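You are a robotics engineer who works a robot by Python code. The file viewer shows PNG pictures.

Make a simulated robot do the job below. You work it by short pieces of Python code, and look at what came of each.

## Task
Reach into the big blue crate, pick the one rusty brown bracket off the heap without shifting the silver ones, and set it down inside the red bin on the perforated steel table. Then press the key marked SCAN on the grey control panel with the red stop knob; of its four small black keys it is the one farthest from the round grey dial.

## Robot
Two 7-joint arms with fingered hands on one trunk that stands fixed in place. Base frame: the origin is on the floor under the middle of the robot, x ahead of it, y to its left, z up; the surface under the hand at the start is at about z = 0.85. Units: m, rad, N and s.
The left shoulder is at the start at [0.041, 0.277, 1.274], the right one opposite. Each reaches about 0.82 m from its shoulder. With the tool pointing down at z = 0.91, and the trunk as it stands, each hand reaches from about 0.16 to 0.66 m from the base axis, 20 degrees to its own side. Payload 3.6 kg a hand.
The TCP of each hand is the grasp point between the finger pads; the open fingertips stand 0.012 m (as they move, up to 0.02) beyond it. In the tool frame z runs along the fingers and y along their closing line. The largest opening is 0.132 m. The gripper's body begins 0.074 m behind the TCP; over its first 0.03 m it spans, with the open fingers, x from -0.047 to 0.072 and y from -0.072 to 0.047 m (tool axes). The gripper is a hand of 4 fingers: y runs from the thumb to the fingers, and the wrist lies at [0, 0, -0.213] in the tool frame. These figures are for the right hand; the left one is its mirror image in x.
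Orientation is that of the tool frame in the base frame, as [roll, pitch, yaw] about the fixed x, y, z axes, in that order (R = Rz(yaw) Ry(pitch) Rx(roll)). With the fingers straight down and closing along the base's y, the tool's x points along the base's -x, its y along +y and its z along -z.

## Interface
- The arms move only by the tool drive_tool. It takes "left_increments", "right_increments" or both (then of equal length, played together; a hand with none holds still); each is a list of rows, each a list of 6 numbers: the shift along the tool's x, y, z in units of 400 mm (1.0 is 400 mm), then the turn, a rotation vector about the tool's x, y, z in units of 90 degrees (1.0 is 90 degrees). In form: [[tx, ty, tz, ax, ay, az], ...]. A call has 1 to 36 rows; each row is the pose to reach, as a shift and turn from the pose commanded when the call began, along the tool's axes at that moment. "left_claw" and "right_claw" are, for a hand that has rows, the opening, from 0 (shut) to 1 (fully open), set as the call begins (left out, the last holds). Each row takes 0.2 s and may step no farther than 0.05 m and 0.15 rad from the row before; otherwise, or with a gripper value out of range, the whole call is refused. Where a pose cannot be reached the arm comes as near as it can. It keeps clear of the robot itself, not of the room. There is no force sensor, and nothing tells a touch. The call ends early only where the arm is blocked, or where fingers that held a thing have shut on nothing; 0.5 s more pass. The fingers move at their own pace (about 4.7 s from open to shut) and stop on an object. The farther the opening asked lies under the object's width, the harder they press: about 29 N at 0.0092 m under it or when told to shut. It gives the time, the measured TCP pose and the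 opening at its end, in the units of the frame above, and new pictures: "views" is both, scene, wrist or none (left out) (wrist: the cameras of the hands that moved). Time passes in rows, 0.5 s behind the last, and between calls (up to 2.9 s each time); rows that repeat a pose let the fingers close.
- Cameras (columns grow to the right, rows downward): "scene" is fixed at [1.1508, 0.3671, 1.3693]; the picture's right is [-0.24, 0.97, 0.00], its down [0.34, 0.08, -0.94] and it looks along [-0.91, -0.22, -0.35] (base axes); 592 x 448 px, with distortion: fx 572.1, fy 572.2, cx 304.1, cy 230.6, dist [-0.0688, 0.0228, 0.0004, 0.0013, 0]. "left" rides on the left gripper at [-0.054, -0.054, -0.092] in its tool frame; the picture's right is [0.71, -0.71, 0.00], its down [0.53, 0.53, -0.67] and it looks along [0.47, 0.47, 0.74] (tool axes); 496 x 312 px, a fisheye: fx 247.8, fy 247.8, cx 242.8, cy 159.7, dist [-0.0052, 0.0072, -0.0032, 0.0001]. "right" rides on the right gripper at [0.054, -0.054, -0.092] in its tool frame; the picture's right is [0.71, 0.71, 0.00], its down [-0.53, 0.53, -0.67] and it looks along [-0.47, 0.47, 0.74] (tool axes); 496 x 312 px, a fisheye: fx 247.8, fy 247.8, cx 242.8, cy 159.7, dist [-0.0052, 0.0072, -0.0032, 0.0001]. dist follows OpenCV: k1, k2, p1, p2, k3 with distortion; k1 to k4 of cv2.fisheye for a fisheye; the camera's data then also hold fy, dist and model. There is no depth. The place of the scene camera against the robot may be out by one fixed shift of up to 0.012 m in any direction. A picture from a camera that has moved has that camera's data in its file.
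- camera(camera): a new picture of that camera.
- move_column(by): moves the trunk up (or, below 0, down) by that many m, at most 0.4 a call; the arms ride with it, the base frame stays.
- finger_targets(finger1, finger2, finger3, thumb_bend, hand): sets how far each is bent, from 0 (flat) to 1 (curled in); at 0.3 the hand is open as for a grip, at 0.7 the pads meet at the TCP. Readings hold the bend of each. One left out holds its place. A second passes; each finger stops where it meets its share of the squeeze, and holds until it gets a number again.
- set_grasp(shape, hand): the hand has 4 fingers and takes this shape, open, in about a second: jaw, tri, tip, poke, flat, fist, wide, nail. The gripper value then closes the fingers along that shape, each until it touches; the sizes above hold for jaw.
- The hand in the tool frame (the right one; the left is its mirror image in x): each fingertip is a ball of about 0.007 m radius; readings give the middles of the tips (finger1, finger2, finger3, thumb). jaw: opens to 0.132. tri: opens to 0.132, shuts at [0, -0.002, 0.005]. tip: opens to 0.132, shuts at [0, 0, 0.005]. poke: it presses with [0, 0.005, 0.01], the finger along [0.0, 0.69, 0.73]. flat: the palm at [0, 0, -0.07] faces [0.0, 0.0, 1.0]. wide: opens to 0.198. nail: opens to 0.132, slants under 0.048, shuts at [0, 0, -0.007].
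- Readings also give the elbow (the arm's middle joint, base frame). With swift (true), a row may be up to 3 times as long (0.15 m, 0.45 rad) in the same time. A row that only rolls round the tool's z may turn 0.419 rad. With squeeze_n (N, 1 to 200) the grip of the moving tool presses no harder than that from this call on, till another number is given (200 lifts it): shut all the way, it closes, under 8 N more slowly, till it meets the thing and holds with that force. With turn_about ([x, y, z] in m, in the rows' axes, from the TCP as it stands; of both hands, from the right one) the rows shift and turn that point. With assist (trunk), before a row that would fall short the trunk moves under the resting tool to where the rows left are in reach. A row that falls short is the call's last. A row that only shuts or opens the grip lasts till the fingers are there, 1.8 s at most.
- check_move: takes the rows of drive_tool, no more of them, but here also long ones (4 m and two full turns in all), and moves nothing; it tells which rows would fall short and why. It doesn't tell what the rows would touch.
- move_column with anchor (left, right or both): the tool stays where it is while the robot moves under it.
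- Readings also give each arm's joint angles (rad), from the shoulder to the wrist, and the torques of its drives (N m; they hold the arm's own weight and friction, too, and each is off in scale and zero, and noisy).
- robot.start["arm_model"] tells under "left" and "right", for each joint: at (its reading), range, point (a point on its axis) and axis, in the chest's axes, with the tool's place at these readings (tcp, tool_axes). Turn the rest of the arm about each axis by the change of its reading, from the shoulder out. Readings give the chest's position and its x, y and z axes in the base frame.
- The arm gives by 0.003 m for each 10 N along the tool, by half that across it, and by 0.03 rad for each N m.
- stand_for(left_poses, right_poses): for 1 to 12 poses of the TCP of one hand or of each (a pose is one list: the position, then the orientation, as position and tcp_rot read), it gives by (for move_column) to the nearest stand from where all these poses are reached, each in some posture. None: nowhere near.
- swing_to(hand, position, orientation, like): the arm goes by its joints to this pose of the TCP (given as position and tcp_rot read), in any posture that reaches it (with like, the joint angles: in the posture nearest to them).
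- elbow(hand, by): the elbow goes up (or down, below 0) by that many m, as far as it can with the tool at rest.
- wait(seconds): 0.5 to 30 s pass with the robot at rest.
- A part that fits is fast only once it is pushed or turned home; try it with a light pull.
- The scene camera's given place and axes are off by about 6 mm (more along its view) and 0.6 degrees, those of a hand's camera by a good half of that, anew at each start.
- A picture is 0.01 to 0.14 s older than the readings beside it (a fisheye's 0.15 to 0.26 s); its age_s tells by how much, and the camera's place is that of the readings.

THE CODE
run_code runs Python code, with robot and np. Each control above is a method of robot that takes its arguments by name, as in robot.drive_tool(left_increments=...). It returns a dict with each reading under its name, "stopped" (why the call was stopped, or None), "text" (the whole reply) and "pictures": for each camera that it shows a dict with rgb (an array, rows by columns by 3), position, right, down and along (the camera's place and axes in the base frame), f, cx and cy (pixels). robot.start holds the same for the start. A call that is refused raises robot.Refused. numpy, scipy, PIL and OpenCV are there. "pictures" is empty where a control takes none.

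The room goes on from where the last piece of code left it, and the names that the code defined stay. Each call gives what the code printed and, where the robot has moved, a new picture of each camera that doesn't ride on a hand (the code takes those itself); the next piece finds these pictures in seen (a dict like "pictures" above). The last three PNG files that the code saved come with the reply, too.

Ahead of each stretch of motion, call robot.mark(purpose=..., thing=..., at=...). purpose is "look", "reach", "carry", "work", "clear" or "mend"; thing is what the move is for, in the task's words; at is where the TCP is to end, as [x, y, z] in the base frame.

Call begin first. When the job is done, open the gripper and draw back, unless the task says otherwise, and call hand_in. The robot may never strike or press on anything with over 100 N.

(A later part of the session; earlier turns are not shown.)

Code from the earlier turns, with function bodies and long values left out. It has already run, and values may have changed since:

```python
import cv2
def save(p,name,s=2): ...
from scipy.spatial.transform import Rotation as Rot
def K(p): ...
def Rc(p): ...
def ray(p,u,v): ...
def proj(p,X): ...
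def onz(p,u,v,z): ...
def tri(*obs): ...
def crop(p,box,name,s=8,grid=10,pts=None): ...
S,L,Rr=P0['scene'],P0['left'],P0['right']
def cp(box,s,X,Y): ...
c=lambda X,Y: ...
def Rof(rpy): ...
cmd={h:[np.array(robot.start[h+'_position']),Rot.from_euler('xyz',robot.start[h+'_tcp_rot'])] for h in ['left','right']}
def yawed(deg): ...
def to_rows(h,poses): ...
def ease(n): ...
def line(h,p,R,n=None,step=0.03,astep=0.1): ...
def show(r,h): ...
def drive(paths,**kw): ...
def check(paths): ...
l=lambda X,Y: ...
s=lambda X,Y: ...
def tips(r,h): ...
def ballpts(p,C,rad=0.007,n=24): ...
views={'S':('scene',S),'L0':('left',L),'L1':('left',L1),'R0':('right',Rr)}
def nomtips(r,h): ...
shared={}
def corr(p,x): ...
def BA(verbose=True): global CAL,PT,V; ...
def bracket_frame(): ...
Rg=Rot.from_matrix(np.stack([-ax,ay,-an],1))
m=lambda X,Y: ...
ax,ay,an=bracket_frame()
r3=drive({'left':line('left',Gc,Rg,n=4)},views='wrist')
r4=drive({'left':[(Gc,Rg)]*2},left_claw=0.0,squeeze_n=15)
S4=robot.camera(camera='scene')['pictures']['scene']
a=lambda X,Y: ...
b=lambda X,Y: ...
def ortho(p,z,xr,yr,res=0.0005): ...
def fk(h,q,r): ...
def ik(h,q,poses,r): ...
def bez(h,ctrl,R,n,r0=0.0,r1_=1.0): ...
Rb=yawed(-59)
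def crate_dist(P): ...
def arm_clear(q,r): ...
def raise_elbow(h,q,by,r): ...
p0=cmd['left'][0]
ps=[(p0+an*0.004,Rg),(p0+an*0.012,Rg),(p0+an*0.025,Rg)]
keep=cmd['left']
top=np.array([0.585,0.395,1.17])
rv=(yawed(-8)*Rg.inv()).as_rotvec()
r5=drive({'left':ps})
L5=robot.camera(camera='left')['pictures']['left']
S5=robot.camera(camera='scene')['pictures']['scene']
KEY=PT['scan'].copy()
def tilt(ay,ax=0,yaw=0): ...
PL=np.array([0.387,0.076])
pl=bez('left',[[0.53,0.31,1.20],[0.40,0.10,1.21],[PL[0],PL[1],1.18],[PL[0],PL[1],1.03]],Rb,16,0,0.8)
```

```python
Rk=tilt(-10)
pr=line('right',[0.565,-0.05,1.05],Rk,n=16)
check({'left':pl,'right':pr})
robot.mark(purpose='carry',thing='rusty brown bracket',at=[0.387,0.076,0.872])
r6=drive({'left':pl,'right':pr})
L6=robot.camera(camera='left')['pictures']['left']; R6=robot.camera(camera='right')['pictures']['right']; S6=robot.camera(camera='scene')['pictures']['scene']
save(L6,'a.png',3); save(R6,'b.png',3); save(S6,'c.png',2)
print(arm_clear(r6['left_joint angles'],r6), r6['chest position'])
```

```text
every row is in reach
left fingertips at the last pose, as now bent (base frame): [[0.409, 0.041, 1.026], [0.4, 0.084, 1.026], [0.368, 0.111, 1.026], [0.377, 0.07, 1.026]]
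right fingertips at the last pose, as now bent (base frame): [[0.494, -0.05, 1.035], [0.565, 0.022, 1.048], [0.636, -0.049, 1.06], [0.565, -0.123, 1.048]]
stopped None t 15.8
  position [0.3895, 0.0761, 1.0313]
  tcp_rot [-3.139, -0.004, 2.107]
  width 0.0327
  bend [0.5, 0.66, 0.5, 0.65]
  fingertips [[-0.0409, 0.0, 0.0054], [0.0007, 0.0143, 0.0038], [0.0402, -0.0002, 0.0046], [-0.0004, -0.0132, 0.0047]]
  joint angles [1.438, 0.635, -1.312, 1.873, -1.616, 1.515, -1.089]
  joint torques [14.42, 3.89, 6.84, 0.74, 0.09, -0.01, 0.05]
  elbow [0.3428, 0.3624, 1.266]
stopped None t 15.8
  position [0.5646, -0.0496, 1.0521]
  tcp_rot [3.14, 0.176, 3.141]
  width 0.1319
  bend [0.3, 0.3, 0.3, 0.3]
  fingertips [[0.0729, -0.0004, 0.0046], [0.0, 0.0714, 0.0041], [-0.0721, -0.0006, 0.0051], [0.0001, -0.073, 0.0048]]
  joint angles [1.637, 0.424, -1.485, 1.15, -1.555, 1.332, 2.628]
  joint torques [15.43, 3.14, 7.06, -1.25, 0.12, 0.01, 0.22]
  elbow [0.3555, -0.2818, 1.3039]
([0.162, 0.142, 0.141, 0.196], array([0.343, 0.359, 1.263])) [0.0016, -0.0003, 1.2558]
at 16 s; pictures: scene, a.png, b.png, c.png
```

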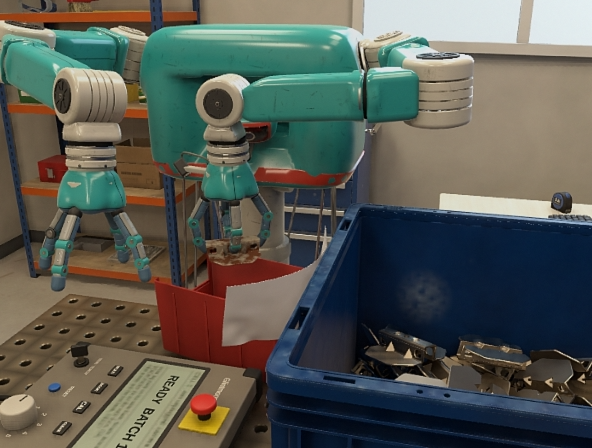

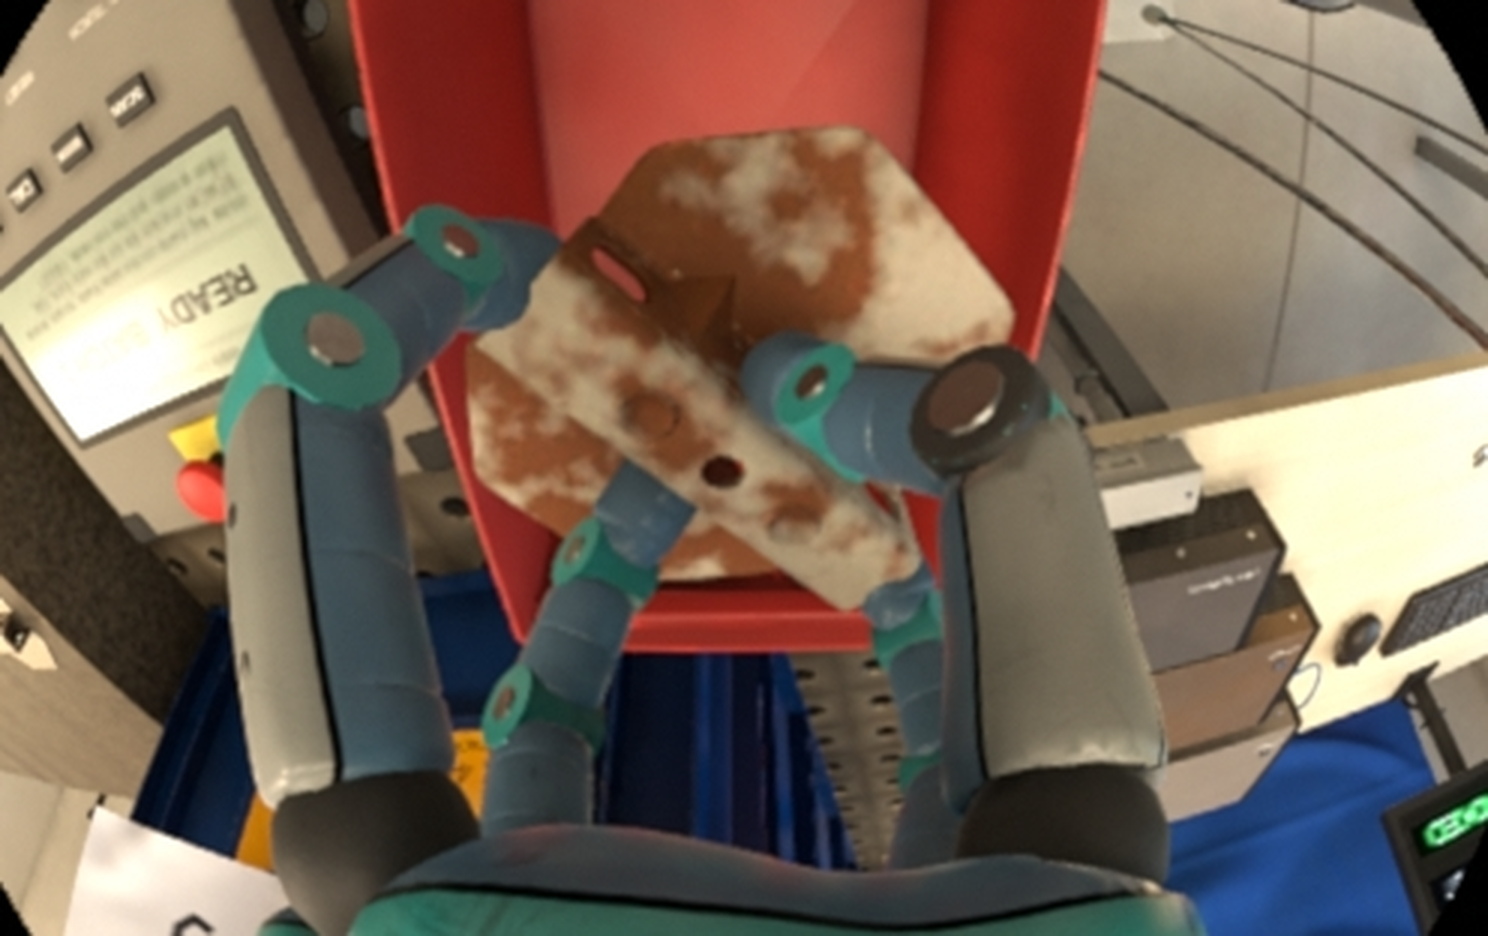

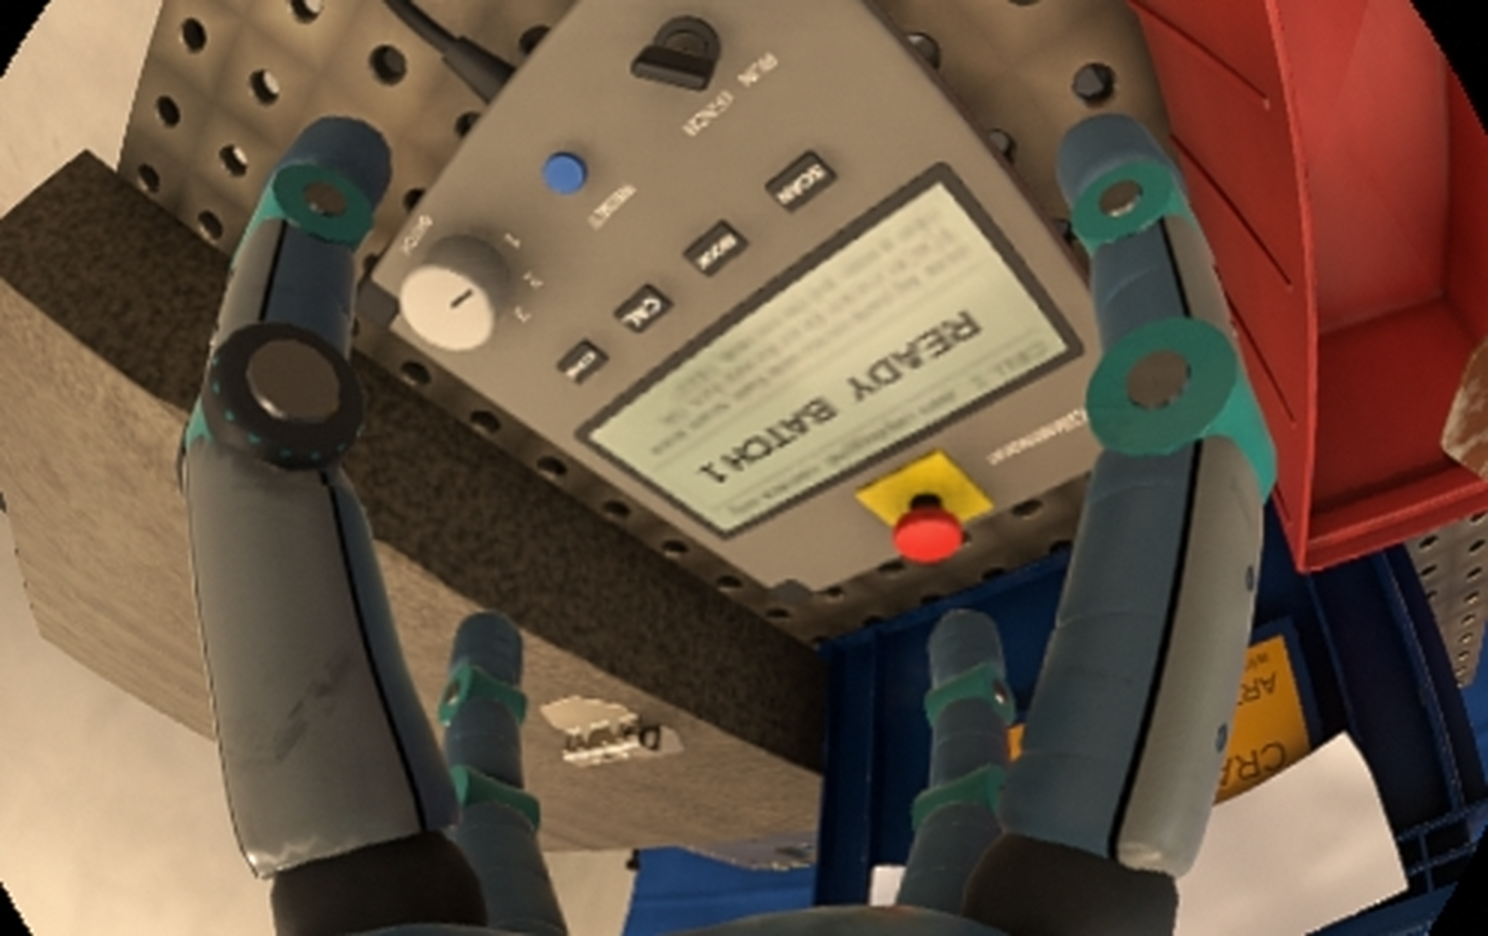

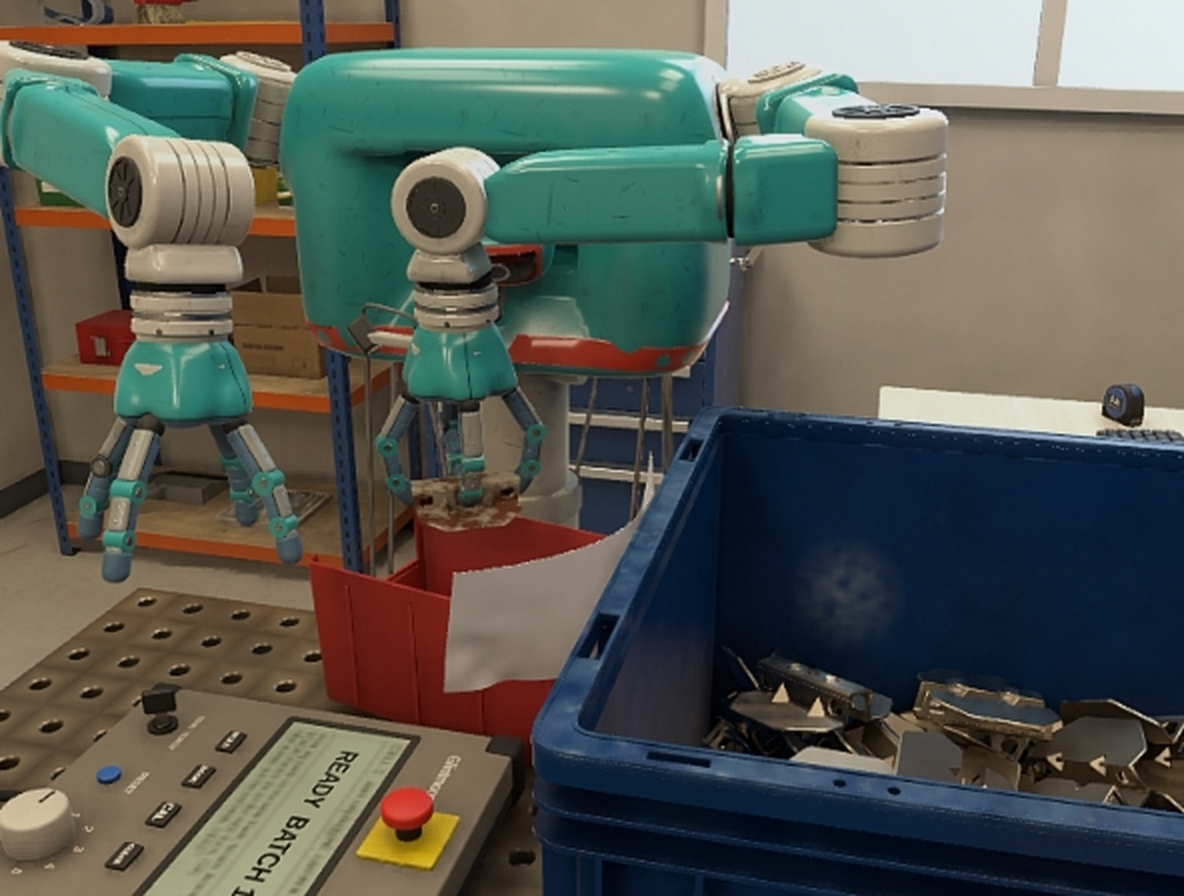

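```python
VL6=corr(L6,CAL['left']); VR6=corr(R6,CAL['right'])
t3=lambda X,Y:(X/3-.5,Y/3-.5)
u=np.array([np.cos(np.radians(14.2)),-np.sin(np.radians(14.2)),0]); c0=np.array([0.392,0.095,0])
print('tcp lateral',(np.array(r6['left_position'])-c0)@u)
print('rim',[round((onz(VL6,*t3(*q),0.973)-c0)@u,4) for q in [(350,0),(385,220),(515,640),(1105,0),(1040,340)]])
for z in [0.85,0.853,0.858,0.863]:
    print(z,'floor L',[round((onz(VL6,*t3(*q),z)-c0)@u,4) for q in [(528,0),(552,220),(928,0),(915,175)]],'R0',[round((onz(*b(*q),z)-c0)@u,4) for q in [(380,675),(515,0),(625,260)]],'R6',[round((onz(VR6,*t3(*q),z)-c0)@u,4) for q in [(1447,298),(1445,100)]], onz(VR6,*t3(1447,298),z).round(3),onz(VR6,*t3(1320,343),z).round(3),onz(*b(380,675),z).round(3),onz(*b(675,540),z).round(3))
dn=[(np.r_[PL+[0.0025,0],z],Rb) for z in np.linspace(1.0,0.871,5)]
for by in [0.08,0.1,0.12]:
    q=raise_elbow('left',r6['left_joint angles'],by,r6); q2=ik('left',q,dn,r6)[-1]; print(by,q2.round(2),arm_clear(q2,r6))
crop(S6,(180,200,290,280),'a.png',10); crop(R6,(170,0,370,200),'b.png',6); crop(L6,(0,10,100,160),'c.png',7)
```

```text
tcp lateral 0.002212696218371519
rim [np.float64(0.0754), np.float64(0.0765), np.float64(0.0743), np.float64(-0.0746), np.float64(-0.0756)]
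0.85 floor L [np.float64(0.0696), np.float64(0.0687), np.float64(-0.0692), np.float64(-0.0708)] R0 [np.float64(0.0682), np.float64(-0.0676), np.float64(-0.0691)] R6 [np.float64(-0.0807), np.float64(-0.0743)] [0.343 0.23  0.85 ] [0.428 0.212 0.85 ] [0.486 0.188 0.85 ] [0.367 0.217 0.85 ]
0.853 floor L [np.float64(0.0688), np.float64(0.0679), np.float64(-0.0684), np.float64(-0.07)] R0 [np.float64(0.0682), np.float64(-0.0667), np.float64(-0.0682)] R6 [np.float64(-0.0783), np.float64(-0.0719)] [0.344 0.226 0.853] [0.428 0.208 0.853] [0.485 0.186 0.853] [0.368 0.215 0.853]
0.858 floor L [np.float64(0.0675), np.float64(0.0667), np.float64(-0.0671), np.float64(-0.0687)] R0 [np.float64(0.0681), np.float64(-0.0653), np.float64(-0.0668)] R6 [np.float64(-0.0742), np.float64(-0.068)] [0.347 0.22  0.858] [0.43  0.203 0.858] [0.484 0.183 0.858] [0.368 0.211 0.858]
0.863 floor L [np.float64(0.0663), np.float64(0.0654), np.float64(-0.0658), np.float64(-0.0674)] R0 [np.float64(0.068), np.float64(-0.0639), np.float64(-0.0654)] R6 [np.float64(-0.0701), np.float64(-0.064)] [0.35  0.214 0.863] [0.431 0.197 0.863] [0.484 0.18  0.863] [0.368 0.208 0.863]
0.08 [ 1.46  0.48 -1.83  1.67 -1.7   1.   -1.07] ([0.14, 0.079, 0.075, 0.182], array([0.35 , 0.315, 1.242]))
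0.1 [ 1.54  0.45 -1.92  1.67 -1.64  0.92 -1.06] ([0.155, 0.092, 0.087, 0.182], array([0.353, 0.303, 1.26 ]))
0.12 [ 1.61  0.42 -2.01  1.67 -1.57  0.83 -1.06] ([0.17, 0.107, 0.099, 0.182], array([0.354, 0.288, 1.278]))
at 16 s; pictures: a.png, b.png, c.png
```

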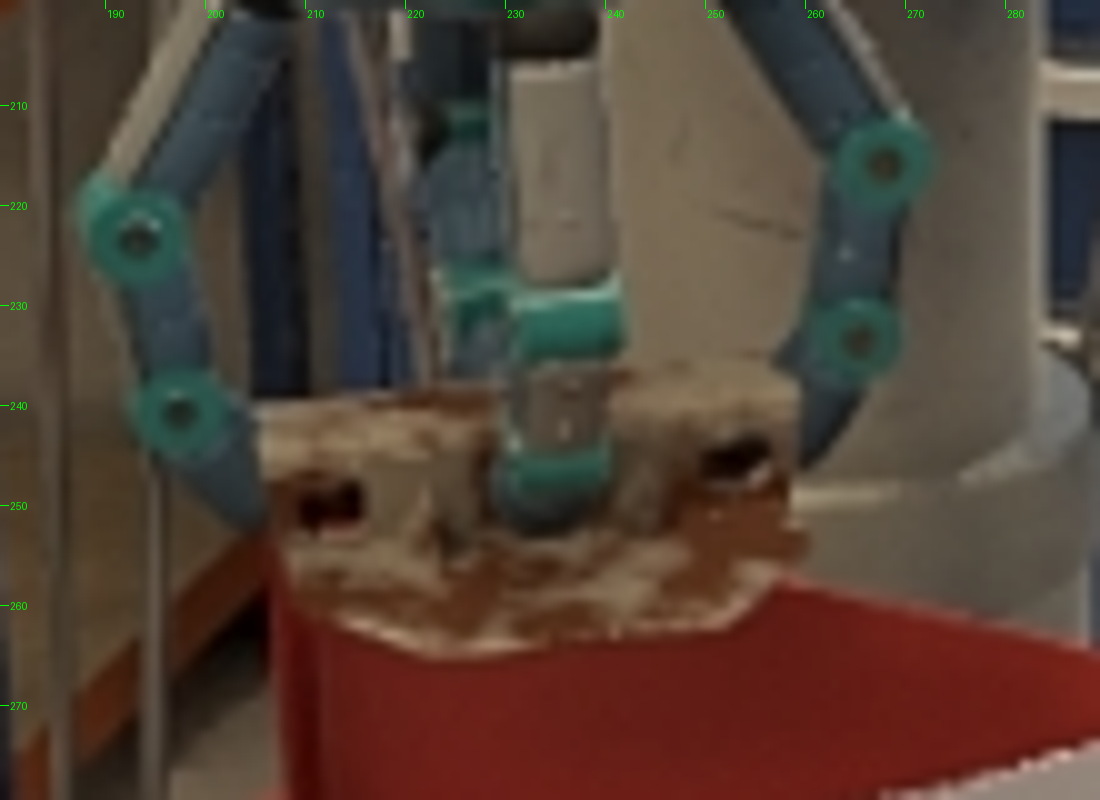

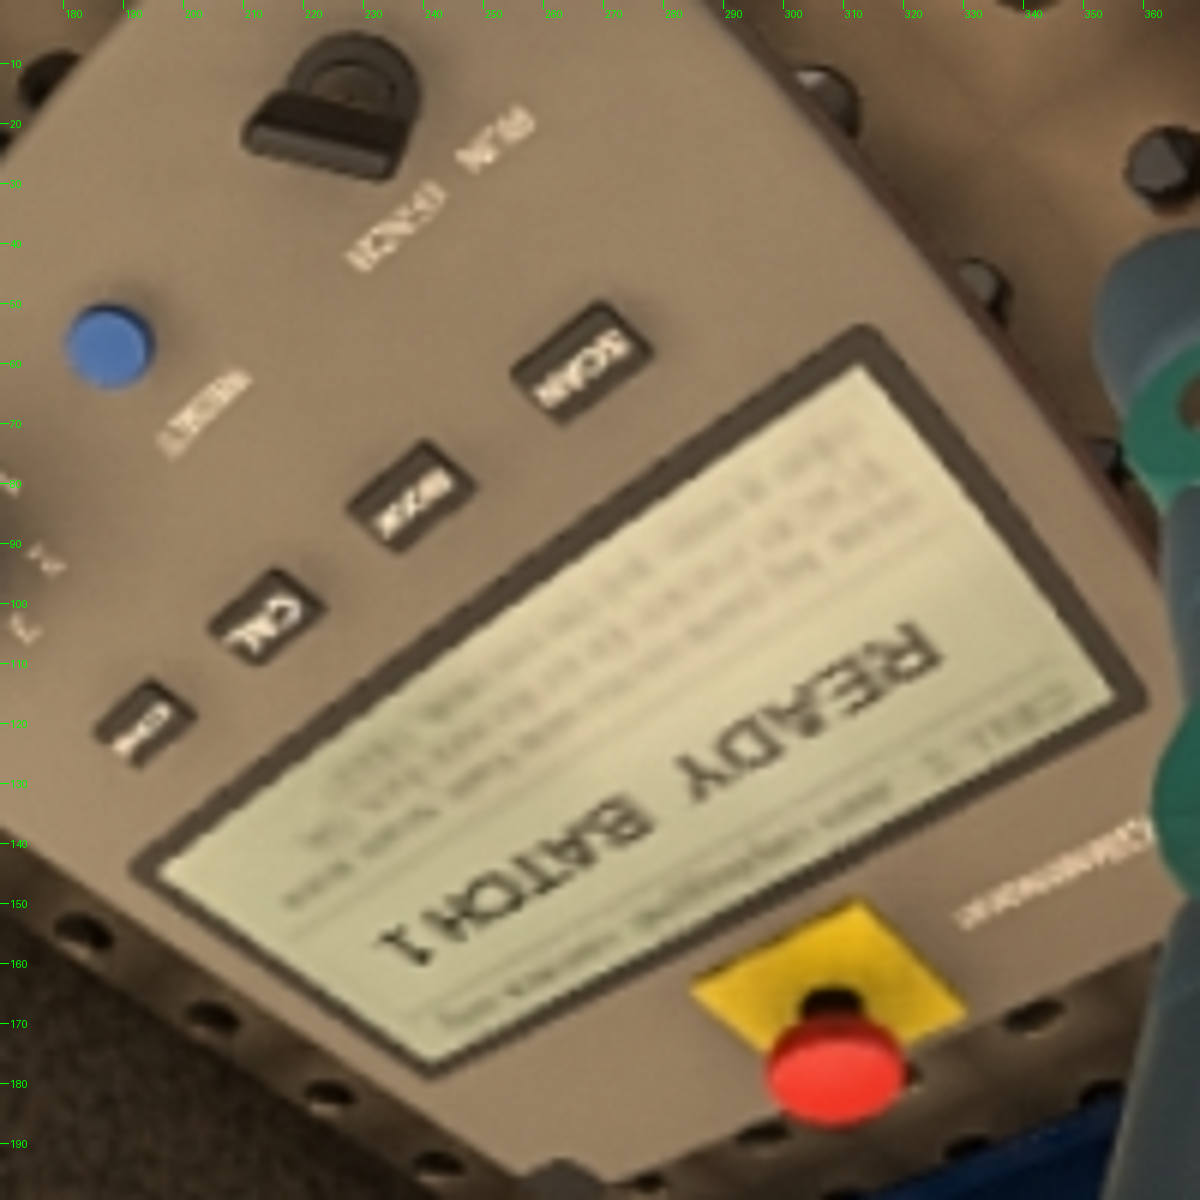

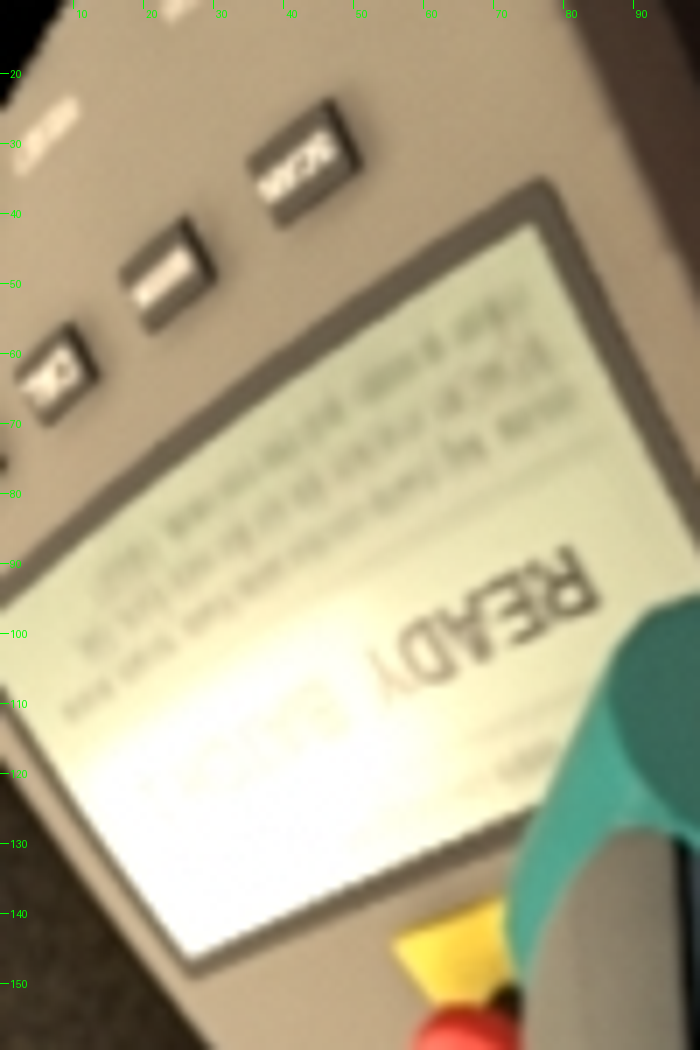

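```python
views['R6']=('right',R6); views['L6']=('left',L6)
g=lambda X,Y:cp((170,0),6,X,Y); hh=lambda X,Y:cp((0,10),7,X,Y)
for k,uv in [('scan',(583,368)),('mode',(413,501)),('cal',(266,622)),('clear',(143,728)),('blue',(109,350)),('lcd1',(858,364)),('lcd2',(1119,697)),('stop',(836,1080))]:
    shared[k].append(('R6',g(*uv),0.5 if k!='stop' else 1))
for k,uv in [('scan',(297,165)),('mode',(162,277)),('cal',(51,377)),('lcd1',(532,222))]:
    shared[k].append(('L6',hh(*uv),0.6))
shared['lcd3']=[('R6',g(433,1060),.5),('L6',hh(192,960),.6),('R0',cp((110,15),6,553,888),.5)]
shared['lcd4']=[('R6',g(157,874),.5),('R0',cp((110,15),6,362,763),.5)]
shared['binb']=[('R6',t3(1303,571),1),('R0',cp((250,0),6,455,903),1)]
BA(False)
for k in ['scan','mode','cal','clear','lcd1','lcd2','lcd3','lcd4','binb','binc','hole','w+near','w-near','spot','gus']: print(k,PT[k].round(4),[(v,(proj(V[v],PT[k])[0]-uv).round(1).tolist()) for v,uv,_ in shared[k]])
im=R6['rgb'].astype(float); R6e=dict(R6); R6e['rgb']=np.clip((im-20)*1.6,0,255).astype(np.uint8)
crop(R6e,(400,0,496,200),'a.png',6)
crop(Rr,(290,0,380,130),'b.png',9)
```

```text
scene [ 0.0003  0.0086  0.0078 -0.0051  0.0084 -0.0061]
left [ 0.0005  0.0004  0.0038  0.0034  0.0012 -0.0028]
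right [-0.0002 -0.0043  0.0036  0.0036  0.0032  0.0004]
cost 26.193614501880752
scan [ 0.5747 -0.03    0.9046] [('S', [-0.0, -0.1]), ('R0', [0.2, -0.1]), ('R6', [-0.2, -0.0]), ('L6', [0.1, 0.2])]
mode [ 0.6145 -0.03    0.9043] [('S', [-0.0, -0.0]), ('R0', [0.3, 0.0]), ('R6', [-0.1, -0.0]), ('L6', [-0.0, 0.1])]
cal [ 0.6546 -0.0301  0.9044] [('S', [0.1, -0.0]), ('R0', [-0.2, 0.0]), ('R6', [0.0, -0.1]), ('L6', [0.1, 0.1])]
clear [ 0.6948 -0.03    0.9044] [('S', [0.0, 0.0]), ('R0', [-0.1, 0.0]), ('R6', [0.0, -0.0])]
lcd1 [ 0.5398 -0.0012  0.9019] [('S', [-0.1, 0.1]), ('R0', [0.1, -0.1]), ('R6', [0.1, 0.1]), ('L6', [-0.1, -0.1])]
lcd2 [0.5392 0.0869 0.9019] [('S', [0.2, -0.2]), ('R0', [0.1, -0.2]), ('R6', [-0.3, -0.0])]
lcd3 [0.7296 0.0875 0.9004] [('R6', [0.0, -0.0]), ('L6', [-0.1, -0.2]), ('R0', [0.1, 0.2])]
lcd4 [7.317e-01 2.000e-04 9.004e-01] [('R6', [0.1, -0.0]), ('R0', [-0.2, 0.0])]
binb [0.4889 0.1845 0.9768] [('R6', [-0.4, 0.4]), ('R0', [0.4, -0.8])]
binc [ 0.4358 -0.0354  0.9735] [('S', [-0.6, 0.1]), ('R0', [0.5, 0.1])]
hole [0.6027 0.4069 1.0107] [('S', [-0.1, 0.1]), ('L1', [0.0, -0.0]), ('L2', [-0.0, 0.1])]
w+near [0.5853 0.4576 0.9959] [('S', [-0.8, 0.3]), ('L1', [-0.4, 0.5]), ('L0', [0.2, -0.0]), ('L2', [-0.2, 0.3])]
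w-near [0.5775 0.362  0.9891] [('S', [-0.0, -0.1]), ('L1', [-0.1, 0.2]), ('L2', [0.0, -0.1])]
spot [0.5934 0.4526 0.9965] [('S', [0.1, -0.3]), ('L1', [-0.1, -0.4]), ('L0', [0.1, 0.4]), ('L2', [-0.0, -0.4])]
gus [0.6153 0.3894 0.9885] [('L1', [-0.1, 0.2]), ('L2', [0.1, -0.2]), ('S', [0.1, -0.1])]
at 16 s; pictures: a.png, b.png
```

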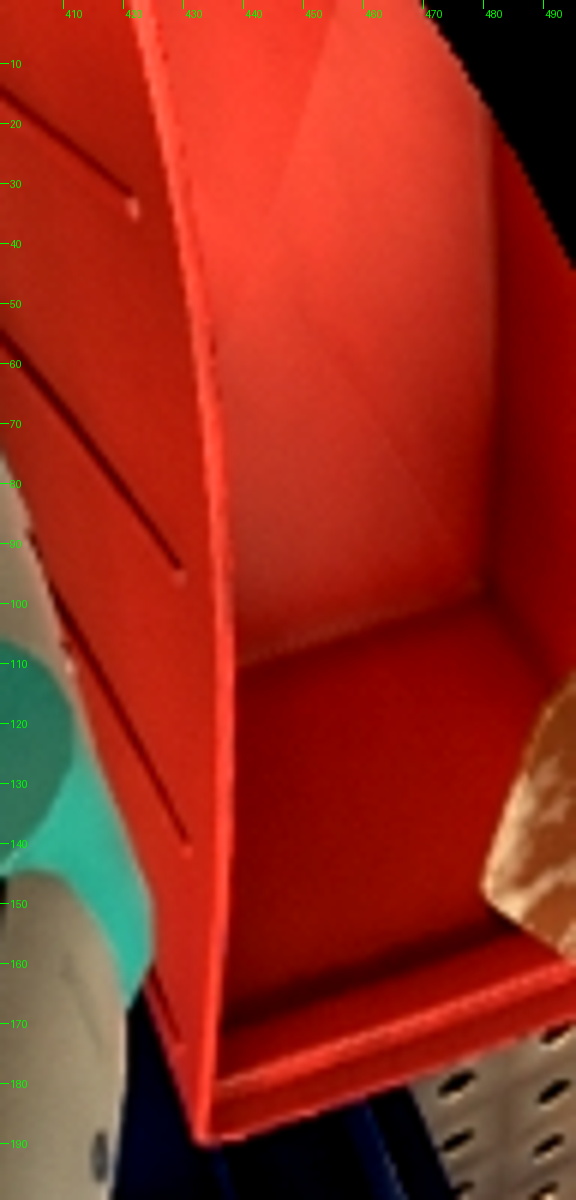

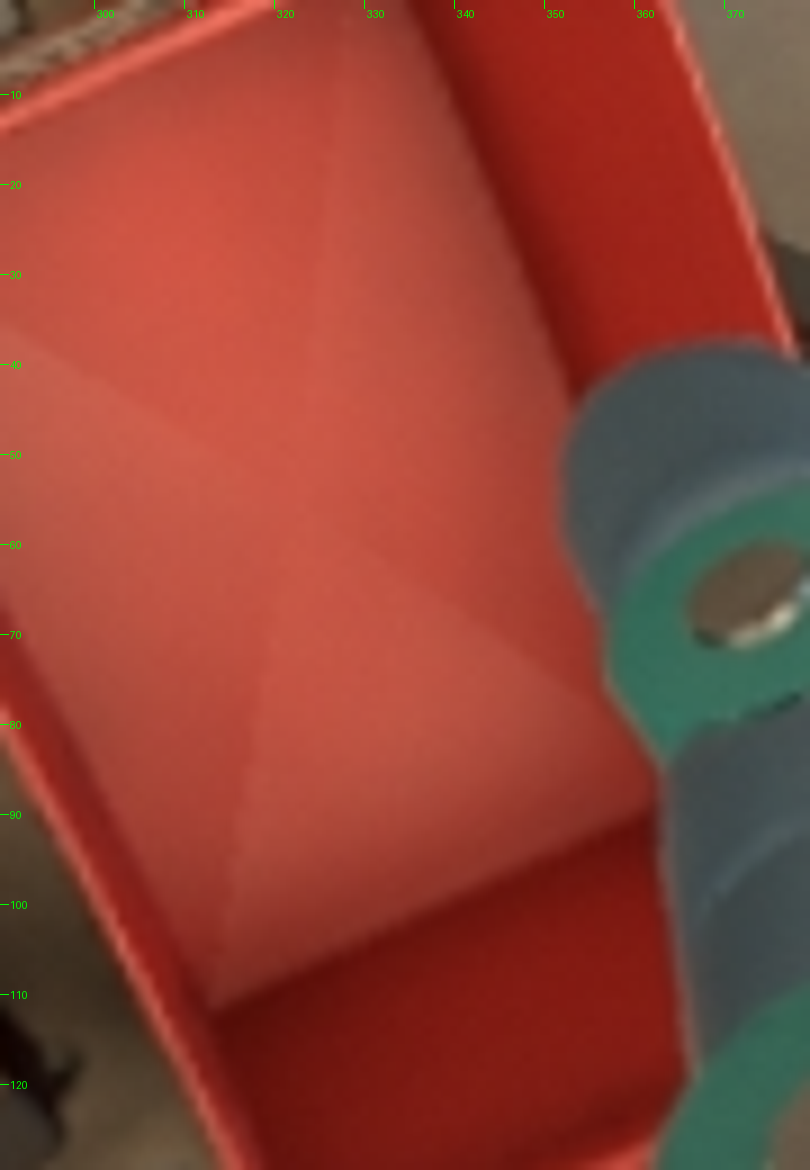

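```python
w=np.array([-u[1],u[0],0])
for z in [0.85,0.853,0.856,0.859]:
    print(z,'L6',[round(float((onz(V['L6'],*t3(*q),z)-c0)@u),4) for q in [(528,0),(552,220),(928,0),(915,175)]],
      'R0',[round(float((onz(V['R0'],*q,z)-c0)@u),4) for q in [(312.7,112),(335,0),(352.7,43.5)]],
      'R6',[round(float((onz(V['R6'],*q,z)-c0)@u),4) for q in [(481.3,30),(481.7,55),(480.3,98)]],
      'back R0',[round(float((onz(V['R0'],*q,z)-c0)@w),4) for q in [(312.7,112),(362,89)]],'R6',[round(float((onz(V['R6'],*q,z)-c0)@w),4) for q in [(439,110.8),(480.3,98)]])
print([onz(V['R0'],*q,0.85).round(4) for q in [(266,56),(227.5,20),(137.6,45.6),(275,155)]],[onz(V['S'],*q,0.85).round(4) for q in [(142,342.7),(25,362.5),(260.5,428.5)]],onz(V['R6'],364.5,27.5,0.85))
# wing plane in tool frame at grasp
for k in ['w+near','w+far','w-near','w-far','spot','cream','gus','hole']: print(k,Rof(r3['left_tcp_rot']).inv().apply(PT[k]-np.array(r3['left_position'])).round(4))
```

```text
0.85 L6 [0.07, 0.0691, -0.0689, -0.0705] R0 [0.0671, -0.0675, -0.0677] R6 [-0.073, -0.0728, -0.075] back R0 [0.1122, 0.1102] R6 [0.1131, 0.1136]
0.853 L6 [0.0692, 0.0683, -0.0681, -0.0697] R0 [0.0671, -0.0666, -0.0669] R6 [-0.0706, -0.0704, -0.0726] back R0 [0.1102, 0.1082] R6 [0.1101, 0.1105]
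0.856 L6 [0.0685, 0.0676, -0.0673, -0.0689] R0 [0.067, -0.0657, -0.066] R6 [-0.0682, -0.068, -0.0701] back R0 [0.1081, 0.1062] R6 [0.1071, 0.1075]
0.859 L6 [0.0677, 0.0668, -0.0665, -0.0681] R0 [0.067, -0.0649, -0.0651] R6 [-0.0658, -0.0656, -0.0677] back R0 [0.1061, 0.1042] R6 [0.104, 0.1045]
[array([0.4751, 0.024 , 0.85  ]), array([ 0.4756, -0.0755,  0.85  ]), array([ 0.6252, -0.1743,  0.85  ]), array([0.6241, 0.2227, 0.85  ])] [array([ 0.4263, -0.0744,  0.85  ]), array([ 0.5261, -0.2236,  0.85  ]), array([0.5757, 0.1762, 0.85  ])] [0.47428596 0.02355641 0.85      ]
w+near [0.0218 0.0488 0.0167]
w+far [-0.0206  0.0484  0.017 ]
w-near [ 0.0217 -0.0474  0.0168]
w-far [-0.0189 -0.047   0.0157]
spot [0.0134 0.0444 0.0153]
cream [0.0291 0.0343 0.016 ]
gus [-0.0139 -0.0171  0.0171]
hole [ 0.0016  0.0008 -0.0029]
at 16 s; pictures: none, as the robot has not moved
```

```python
robot.mark(purpose='carry',thing='rusty brown bracket',at=[0.387,0.076,0.872])
r7=robot.elbow(hand='left',by=0.11); show(r7,'left')
ps=line('left',[PL[0]-0.002,PL[1]+0.0005,0.90],Rb,n=6)
pred=ik('left',r7['left_joint angles'],ps+[(np.r_[PL,0.872],Rb)],r7); print(arm_clear(pred[-2],r7),arm_clear(pred[-1],r7))
check({'left':ps+[(np.r_[PL,0.872],Rb)]})
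if min(arm_clear(pred[-1],r7)[0])>0.08:
    r8=drive({'left':ps}); print(arm_clear(r8['left_joint angles'],r8))
    L8=robot.camera(camera='left')['pictures']['left']; R8=robot.camera(camera='right')['pictures']['right']
    save(L8,'a.png',2); save(R8,'b.png',2)
```

```text
stopped None t 17.1
  position [0.3896, 0.0759, 1.0313]
  tcp_rot [-3.139, -0.002, 2.107]
  width 0.0326
  bend [0.5, 0.66, 0.5, 0.65]
  fingertips [[-0.0409, 0.0, 0.0054], [0.0007, 0.0143, 0.0038], [0.0402, -0.0002, 0.0046], [-0.0004, -0.0132, 0.0047]]
  joint angles [1.852, 0.642, -1.796, 1.873, -1.326, 1.077, -1.134]
  joint torques [13.91, 4.75, 6.15, -1.18, 0.03, 0.04, 0.01]
  elbow [0.3346, 0.3271, 1.3787]
([0.184, 0.122, 0.111, 0.182], array([0.354, 0.301, 1.292])) ([0.164, 0.101, 0.095, 0.182], array([0.354, 0.295, 1.271]))
every row is in reach
left fingertips at the last pose, as now bent (base frame): [[0.409, 0.042, 0.868], [0.4, 0.084, 0.869], [0.367, 0.111, 0.868], [0.377, 0.07, 0.868]]
stopped None t 18.9
  position [0.3866, 0.0776, 0.9001]
  tcp_rot [-3.139, -0.004, 2.107]
  width 0.0326
  bend [0.5, 0.66, 0.5, 0.65]
  fingertips [[-0.0409, 0.0, 0.0054], [0.0007, 0.0143, 0.0038], [0.0402, -0.0002, 0.0046], [-0.0004, -0.0132, 0.0047]]
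  joint angles [1.642, 0.483, -1.95, 1.752, -1.562, 0.902, -1.051]
  joint torques [14.6, 4.23, 5.22, 0.1, 0.05, -0.15, 0.04]
  elbow [0.3514, 0.3031, 1.2941]
([0.186, 0.125, 0.113, 0.182], array([0.353, 0.301, 1.295]))
at 19 s; pictures: scene, a.png, b.png
```

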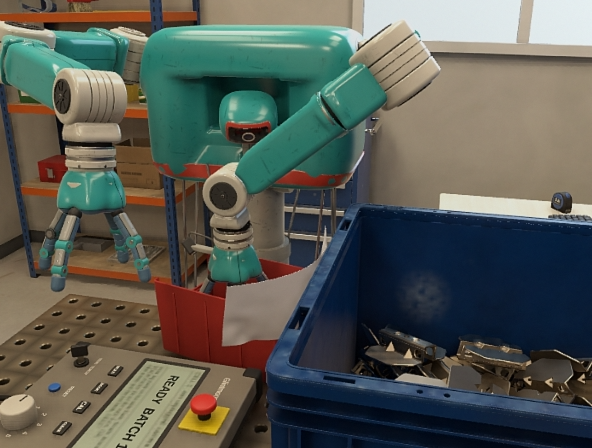

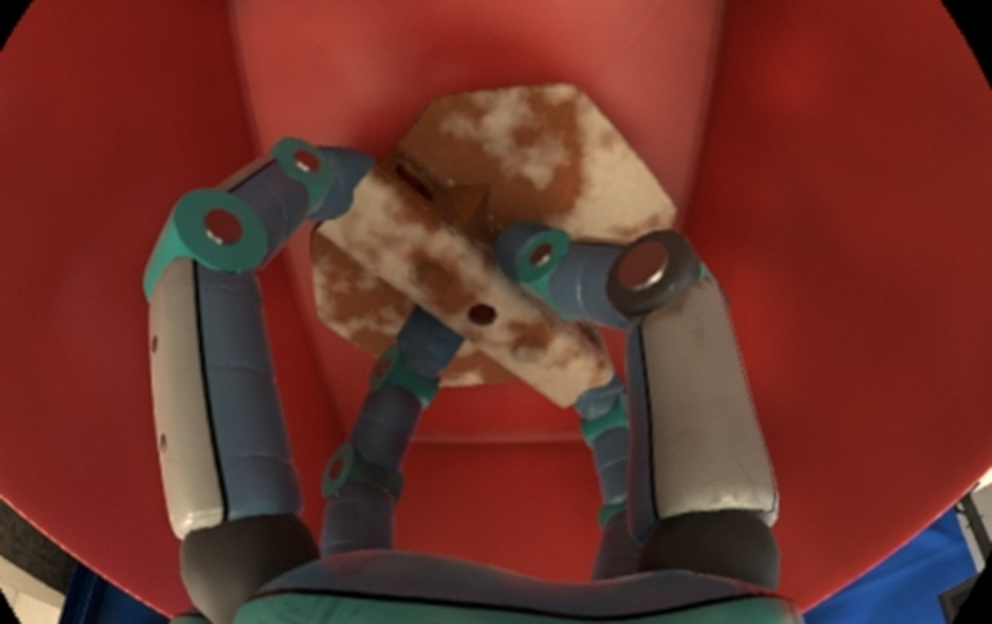

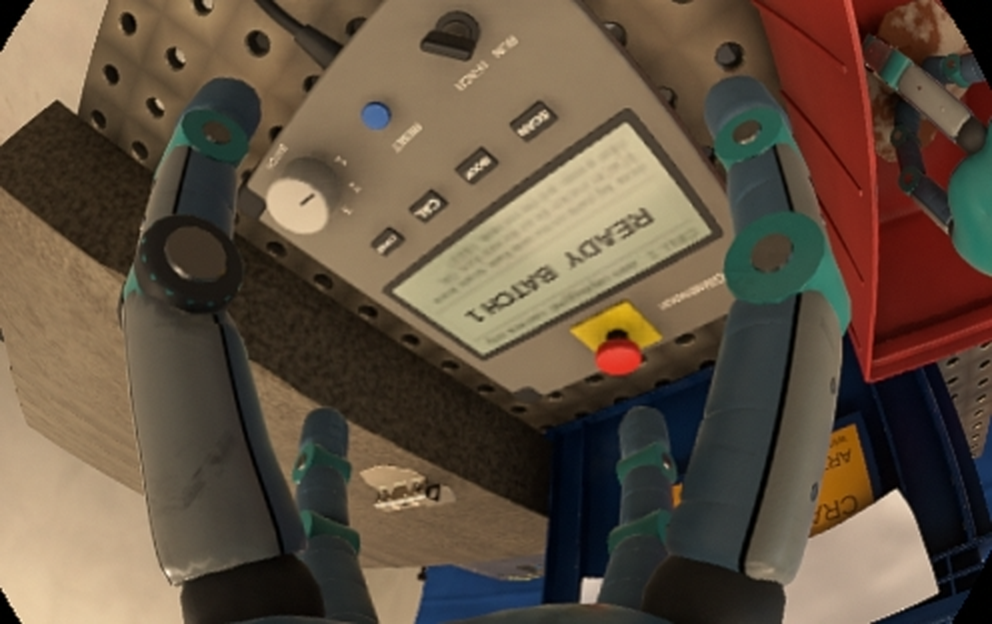

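```python
VL8=corr(L8,CAL['left'])
def edge(p,v,u0,u1,sgn):
    gch=cv2.GaussianBlur(p['rgb'][...,1].astype(float),(0,0),1.0)[v-2:v+3].mean(0); d=sgn*np.gradient(gch)[u0:u1]; i=int(np.argmax(d)); return u0+i+0.5*(d[i-1]-d[i+1])/(d[i-1]-2*d[i]+d[i+1])
e8=[(edge(L8,v,100,145,1),v) for v in (10,40)]+[(edge(L8,v,335,380,-1),v) for v in (10,40)]
e6=[(edge(L6,v,160,200,1),v) for v in (10,35)]+[(edge(L6,v,295,325,-1),v) for v in (10,35)]
print(e8,e6)
for z in [0.85,0.853,0.856,0.859]:
    print(z,[round(float((onz(VL8,*q,z)-c0)@u),4) for q in e8],[round(float((onz(V['L6'],*q,z)-c0)@u),4) for q in e6],round(float((onz(VL8,245,221.5,z)-c0)@w),4))
```

```text
[(np.float64(114.46429334478027), 10), (np.float64(123.05155175135219), 40), (np.float64(360.480320185155), 10), (np.float64(355.91251333430563), 40)] [(np.float64(176.82011857600372), 10), (np.float64(179.6991710436917), 35), (np.float64(307.8896815211832), 10), (np.float64(305.6443497678434), 35)]
0.85 [0.0715, 0.0691, -0.0699, -0.0702] [0.0695, 0.0688, -0.0688, -0.0689] 0.1158
0.853 [0.0699, 0.0676, -0.0685, -0.0687] [0.0687, 0.068, -0.068, -0.0682] 0.1113
0.856 [0.0683, 0.0661, -0.067, -0.0673] [0.068, 0.0673, -0.0673, -0.0674] 0.1069
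0.859 [0.0668, 0.0645, -0.0656, -0.0658] [0.0672, 0.0665, -0.0665, -0.0666] 0.1024
at 19 s; pictures: none, as the robot has not moved
```

```python
Pp=np.array([PL[0]-0.002,PL[1]+0.0005,0.872])
r9=drive({'left':line('left',Pp,Rb,n=3)},views='wrist')
L9=r9['pictures']['left']
robot.mark(purpose='clear',thing='rusty brown bracket',at=[0.37,0.12,1.10])
r10=drive({'left':[(Pp,Rb)]*2},left_claw=0.75)
L10=robot.camera(camera='left')['pictures']['left']; R10=robot.camera(camera='right')['pictures']['right']
save(L9,'a.png',2); save(L10,'b.png',2); save(R10,'c.png',2)
```

```text
stopped None t 19.9
  position [0.3879, 0.0769, 0.873]
  tcp_rot [-3.139, -0.004, 2.107]
  width 0.0321
  bend [0.5, 0.66, 0.5, 0.66]
  fingertips [[-0.0409, 0.0, 0.0054], [0.0007, 0.0143, 0.0038], [0.0402, -0.0002, 0.0046], [-0.0004, -0.0132, 0.0047]]
  joint angles [1.587, 0.445, -1.972, 1.695, -1.602, 0.876, -1.052]
  joint torques [14.68, 4.0, 5.64, 0.35, 0.08, -0.09, 0.01]
  elbow [0.3517, 0.2962, 1.2733]
stopped None t 21.9
  position [0.386, 0.0783, 0.8743]
  tcp_rot [-3.139, -0.004, 2.107]
  width 0.1045
  bend [0.38, 0.4, 0.38, 0.38]
  fingertips [[-0.0594, -0.0001, 0.0046], [0.0004, 0.0562, 0.0052], [0.059, -0.0001, 0.0055], [-0.0001, -0.0557, 0.0054]]
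  joint angles [1.588, 0.445, -1.972, 1.696, -1.602, 0.876, -1.051]
  joint torques [14.01, 3.53, 5.47, 0.46, 0.12, -0.05, 0.08]
  elbow [0.3517, 0.2962, 1.2733]
at 22 s; pictures: scene, a.png, b.png, c.png
```

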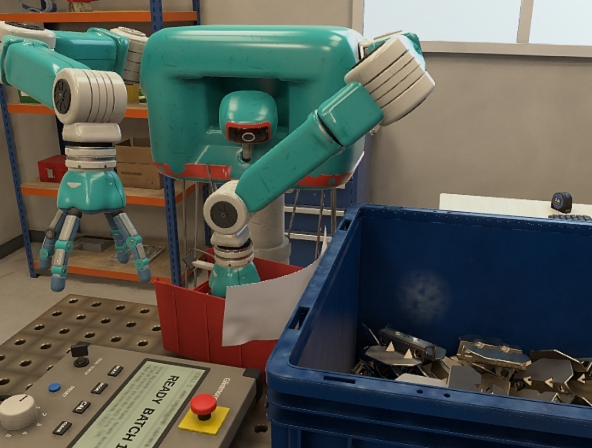

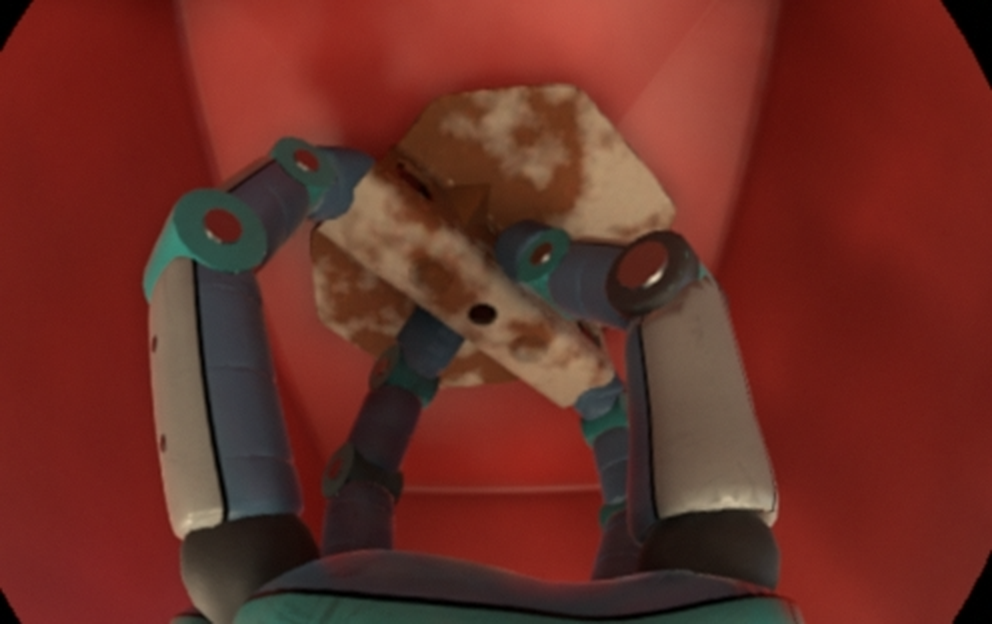

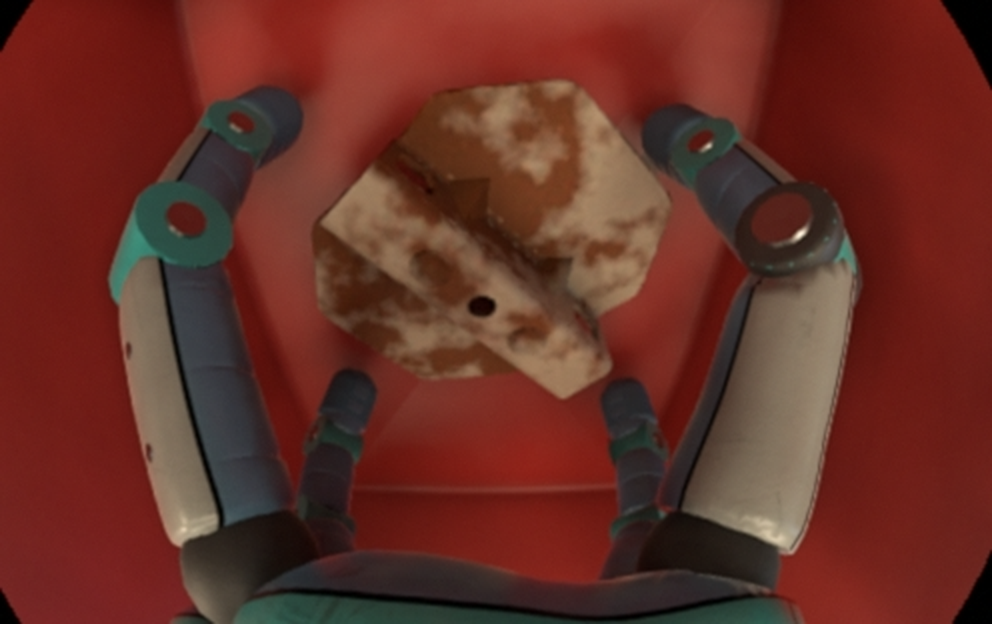

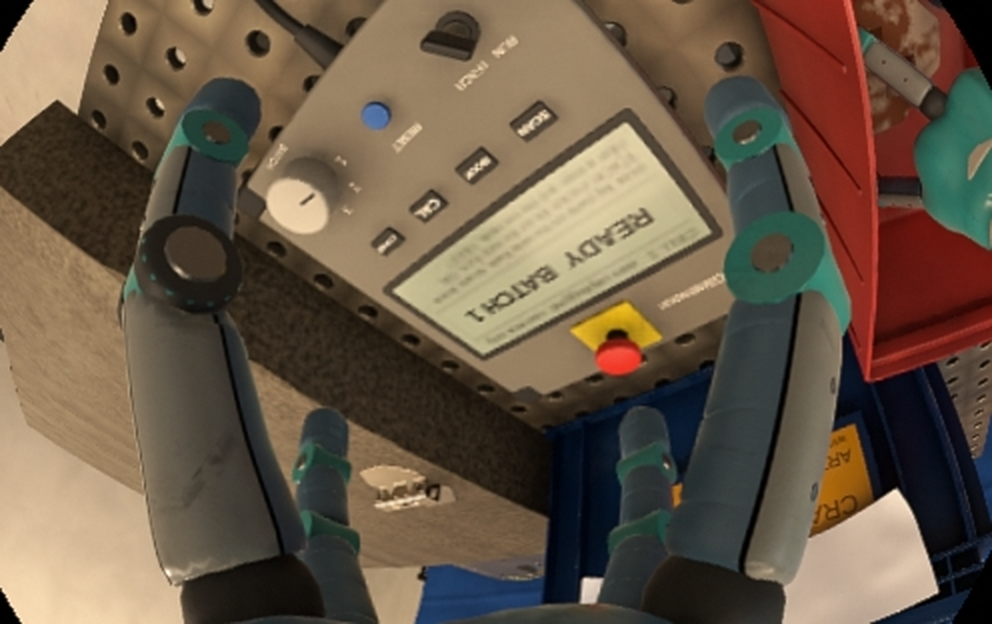

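```python
robot.mark(purpose='clear',thing='rusty brown bracket',at=[0.375,0.11,1.10])
ps=bez('left',[[Pp[0],Pp[1],1.0],[Pp[0],Pp[1],1.03],[Pp[0],Pp[1],1.06],[0.375,0.11,1.10]],Rb,8)
print([p.round(3).tolist() for p,_ in ps])
r11=drive({'left':ps})
robot.mark(purpose='reach',thing='SCAN key',at=[0.575,-0.030,0.93])
r12=robot.set_grasp(shape='poke',hand='right'); show(r12,'right')
L12=robot.camera(camera='left')['pictures']['left']; R12=robot.camera(camera='right')['pictures']['right']; S12=robot.camera(camera='scene')['pictures']['scene']
save(L12,'a.png',2); save(R12,'b.png',3); crop(S12,(20,160,170,310),'c.png',7)
```

```text
[[0.385, 0.077, 0.888], [0.385, 0.077, 0.915], [0.385, 0.077, 0.95], [0.385, 0.077, 0.99], [0.384, 0.079, 1.03], [0.382, 0.088, 1.064], [0.378, 0.1, 1.087], [0.375, 0.11, 1.1]]
stopped None t 23.9
  position [0.3749, 0.1119, 1.1013]
  tcp_rot [-3.139, -0.002, 2.107]
  width 0.1
  bend [0.4, 0.4, 0.4, 0.39]
  fingertips [[-0.0565, 0.0005, 0.0057], [0.0004, 0.0562, 0.0052], [0.0561, -0.0004, 0.0054], [-0.0001, -0.0557, 0.0054]]
  joint angles [1.95, 0.833, -1.731, 1.995, -1.215, 1.178, -1.194]
  joint torques [13.07, 2.84, 5.69, -1.58, 0.21, -0.03, 0.01]
  elbow [0.305, 0.375, 1.4171]
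stopped None t 25.5
  position [0.5646, -0.0483, 1.0519]
  tcp_rot [3.14, 0.176, 3.141]
  width 0.0
  bend [0.77, 0.77, 0.77, 0.93]
  fingertips [[0.018, -0.0002, -0.0259], [-0.0001, 0.0178, -0.0249], [-0.0192, -0.0001, -0.0255], [-0.0009, 0.0021, 0.0047]]
  joint angles [1.637, 0.424, -1.487, 1.15, -1.553, 1.332, 2.628]
  joint torques [15.43, 4.03, 6.86, -0.91, 0.14, -0.07, 0.3]
  elbow [0.3539, -0.28, 1.2998]
at 26 s; pictures: scene, a.png, b.png, c.png
```

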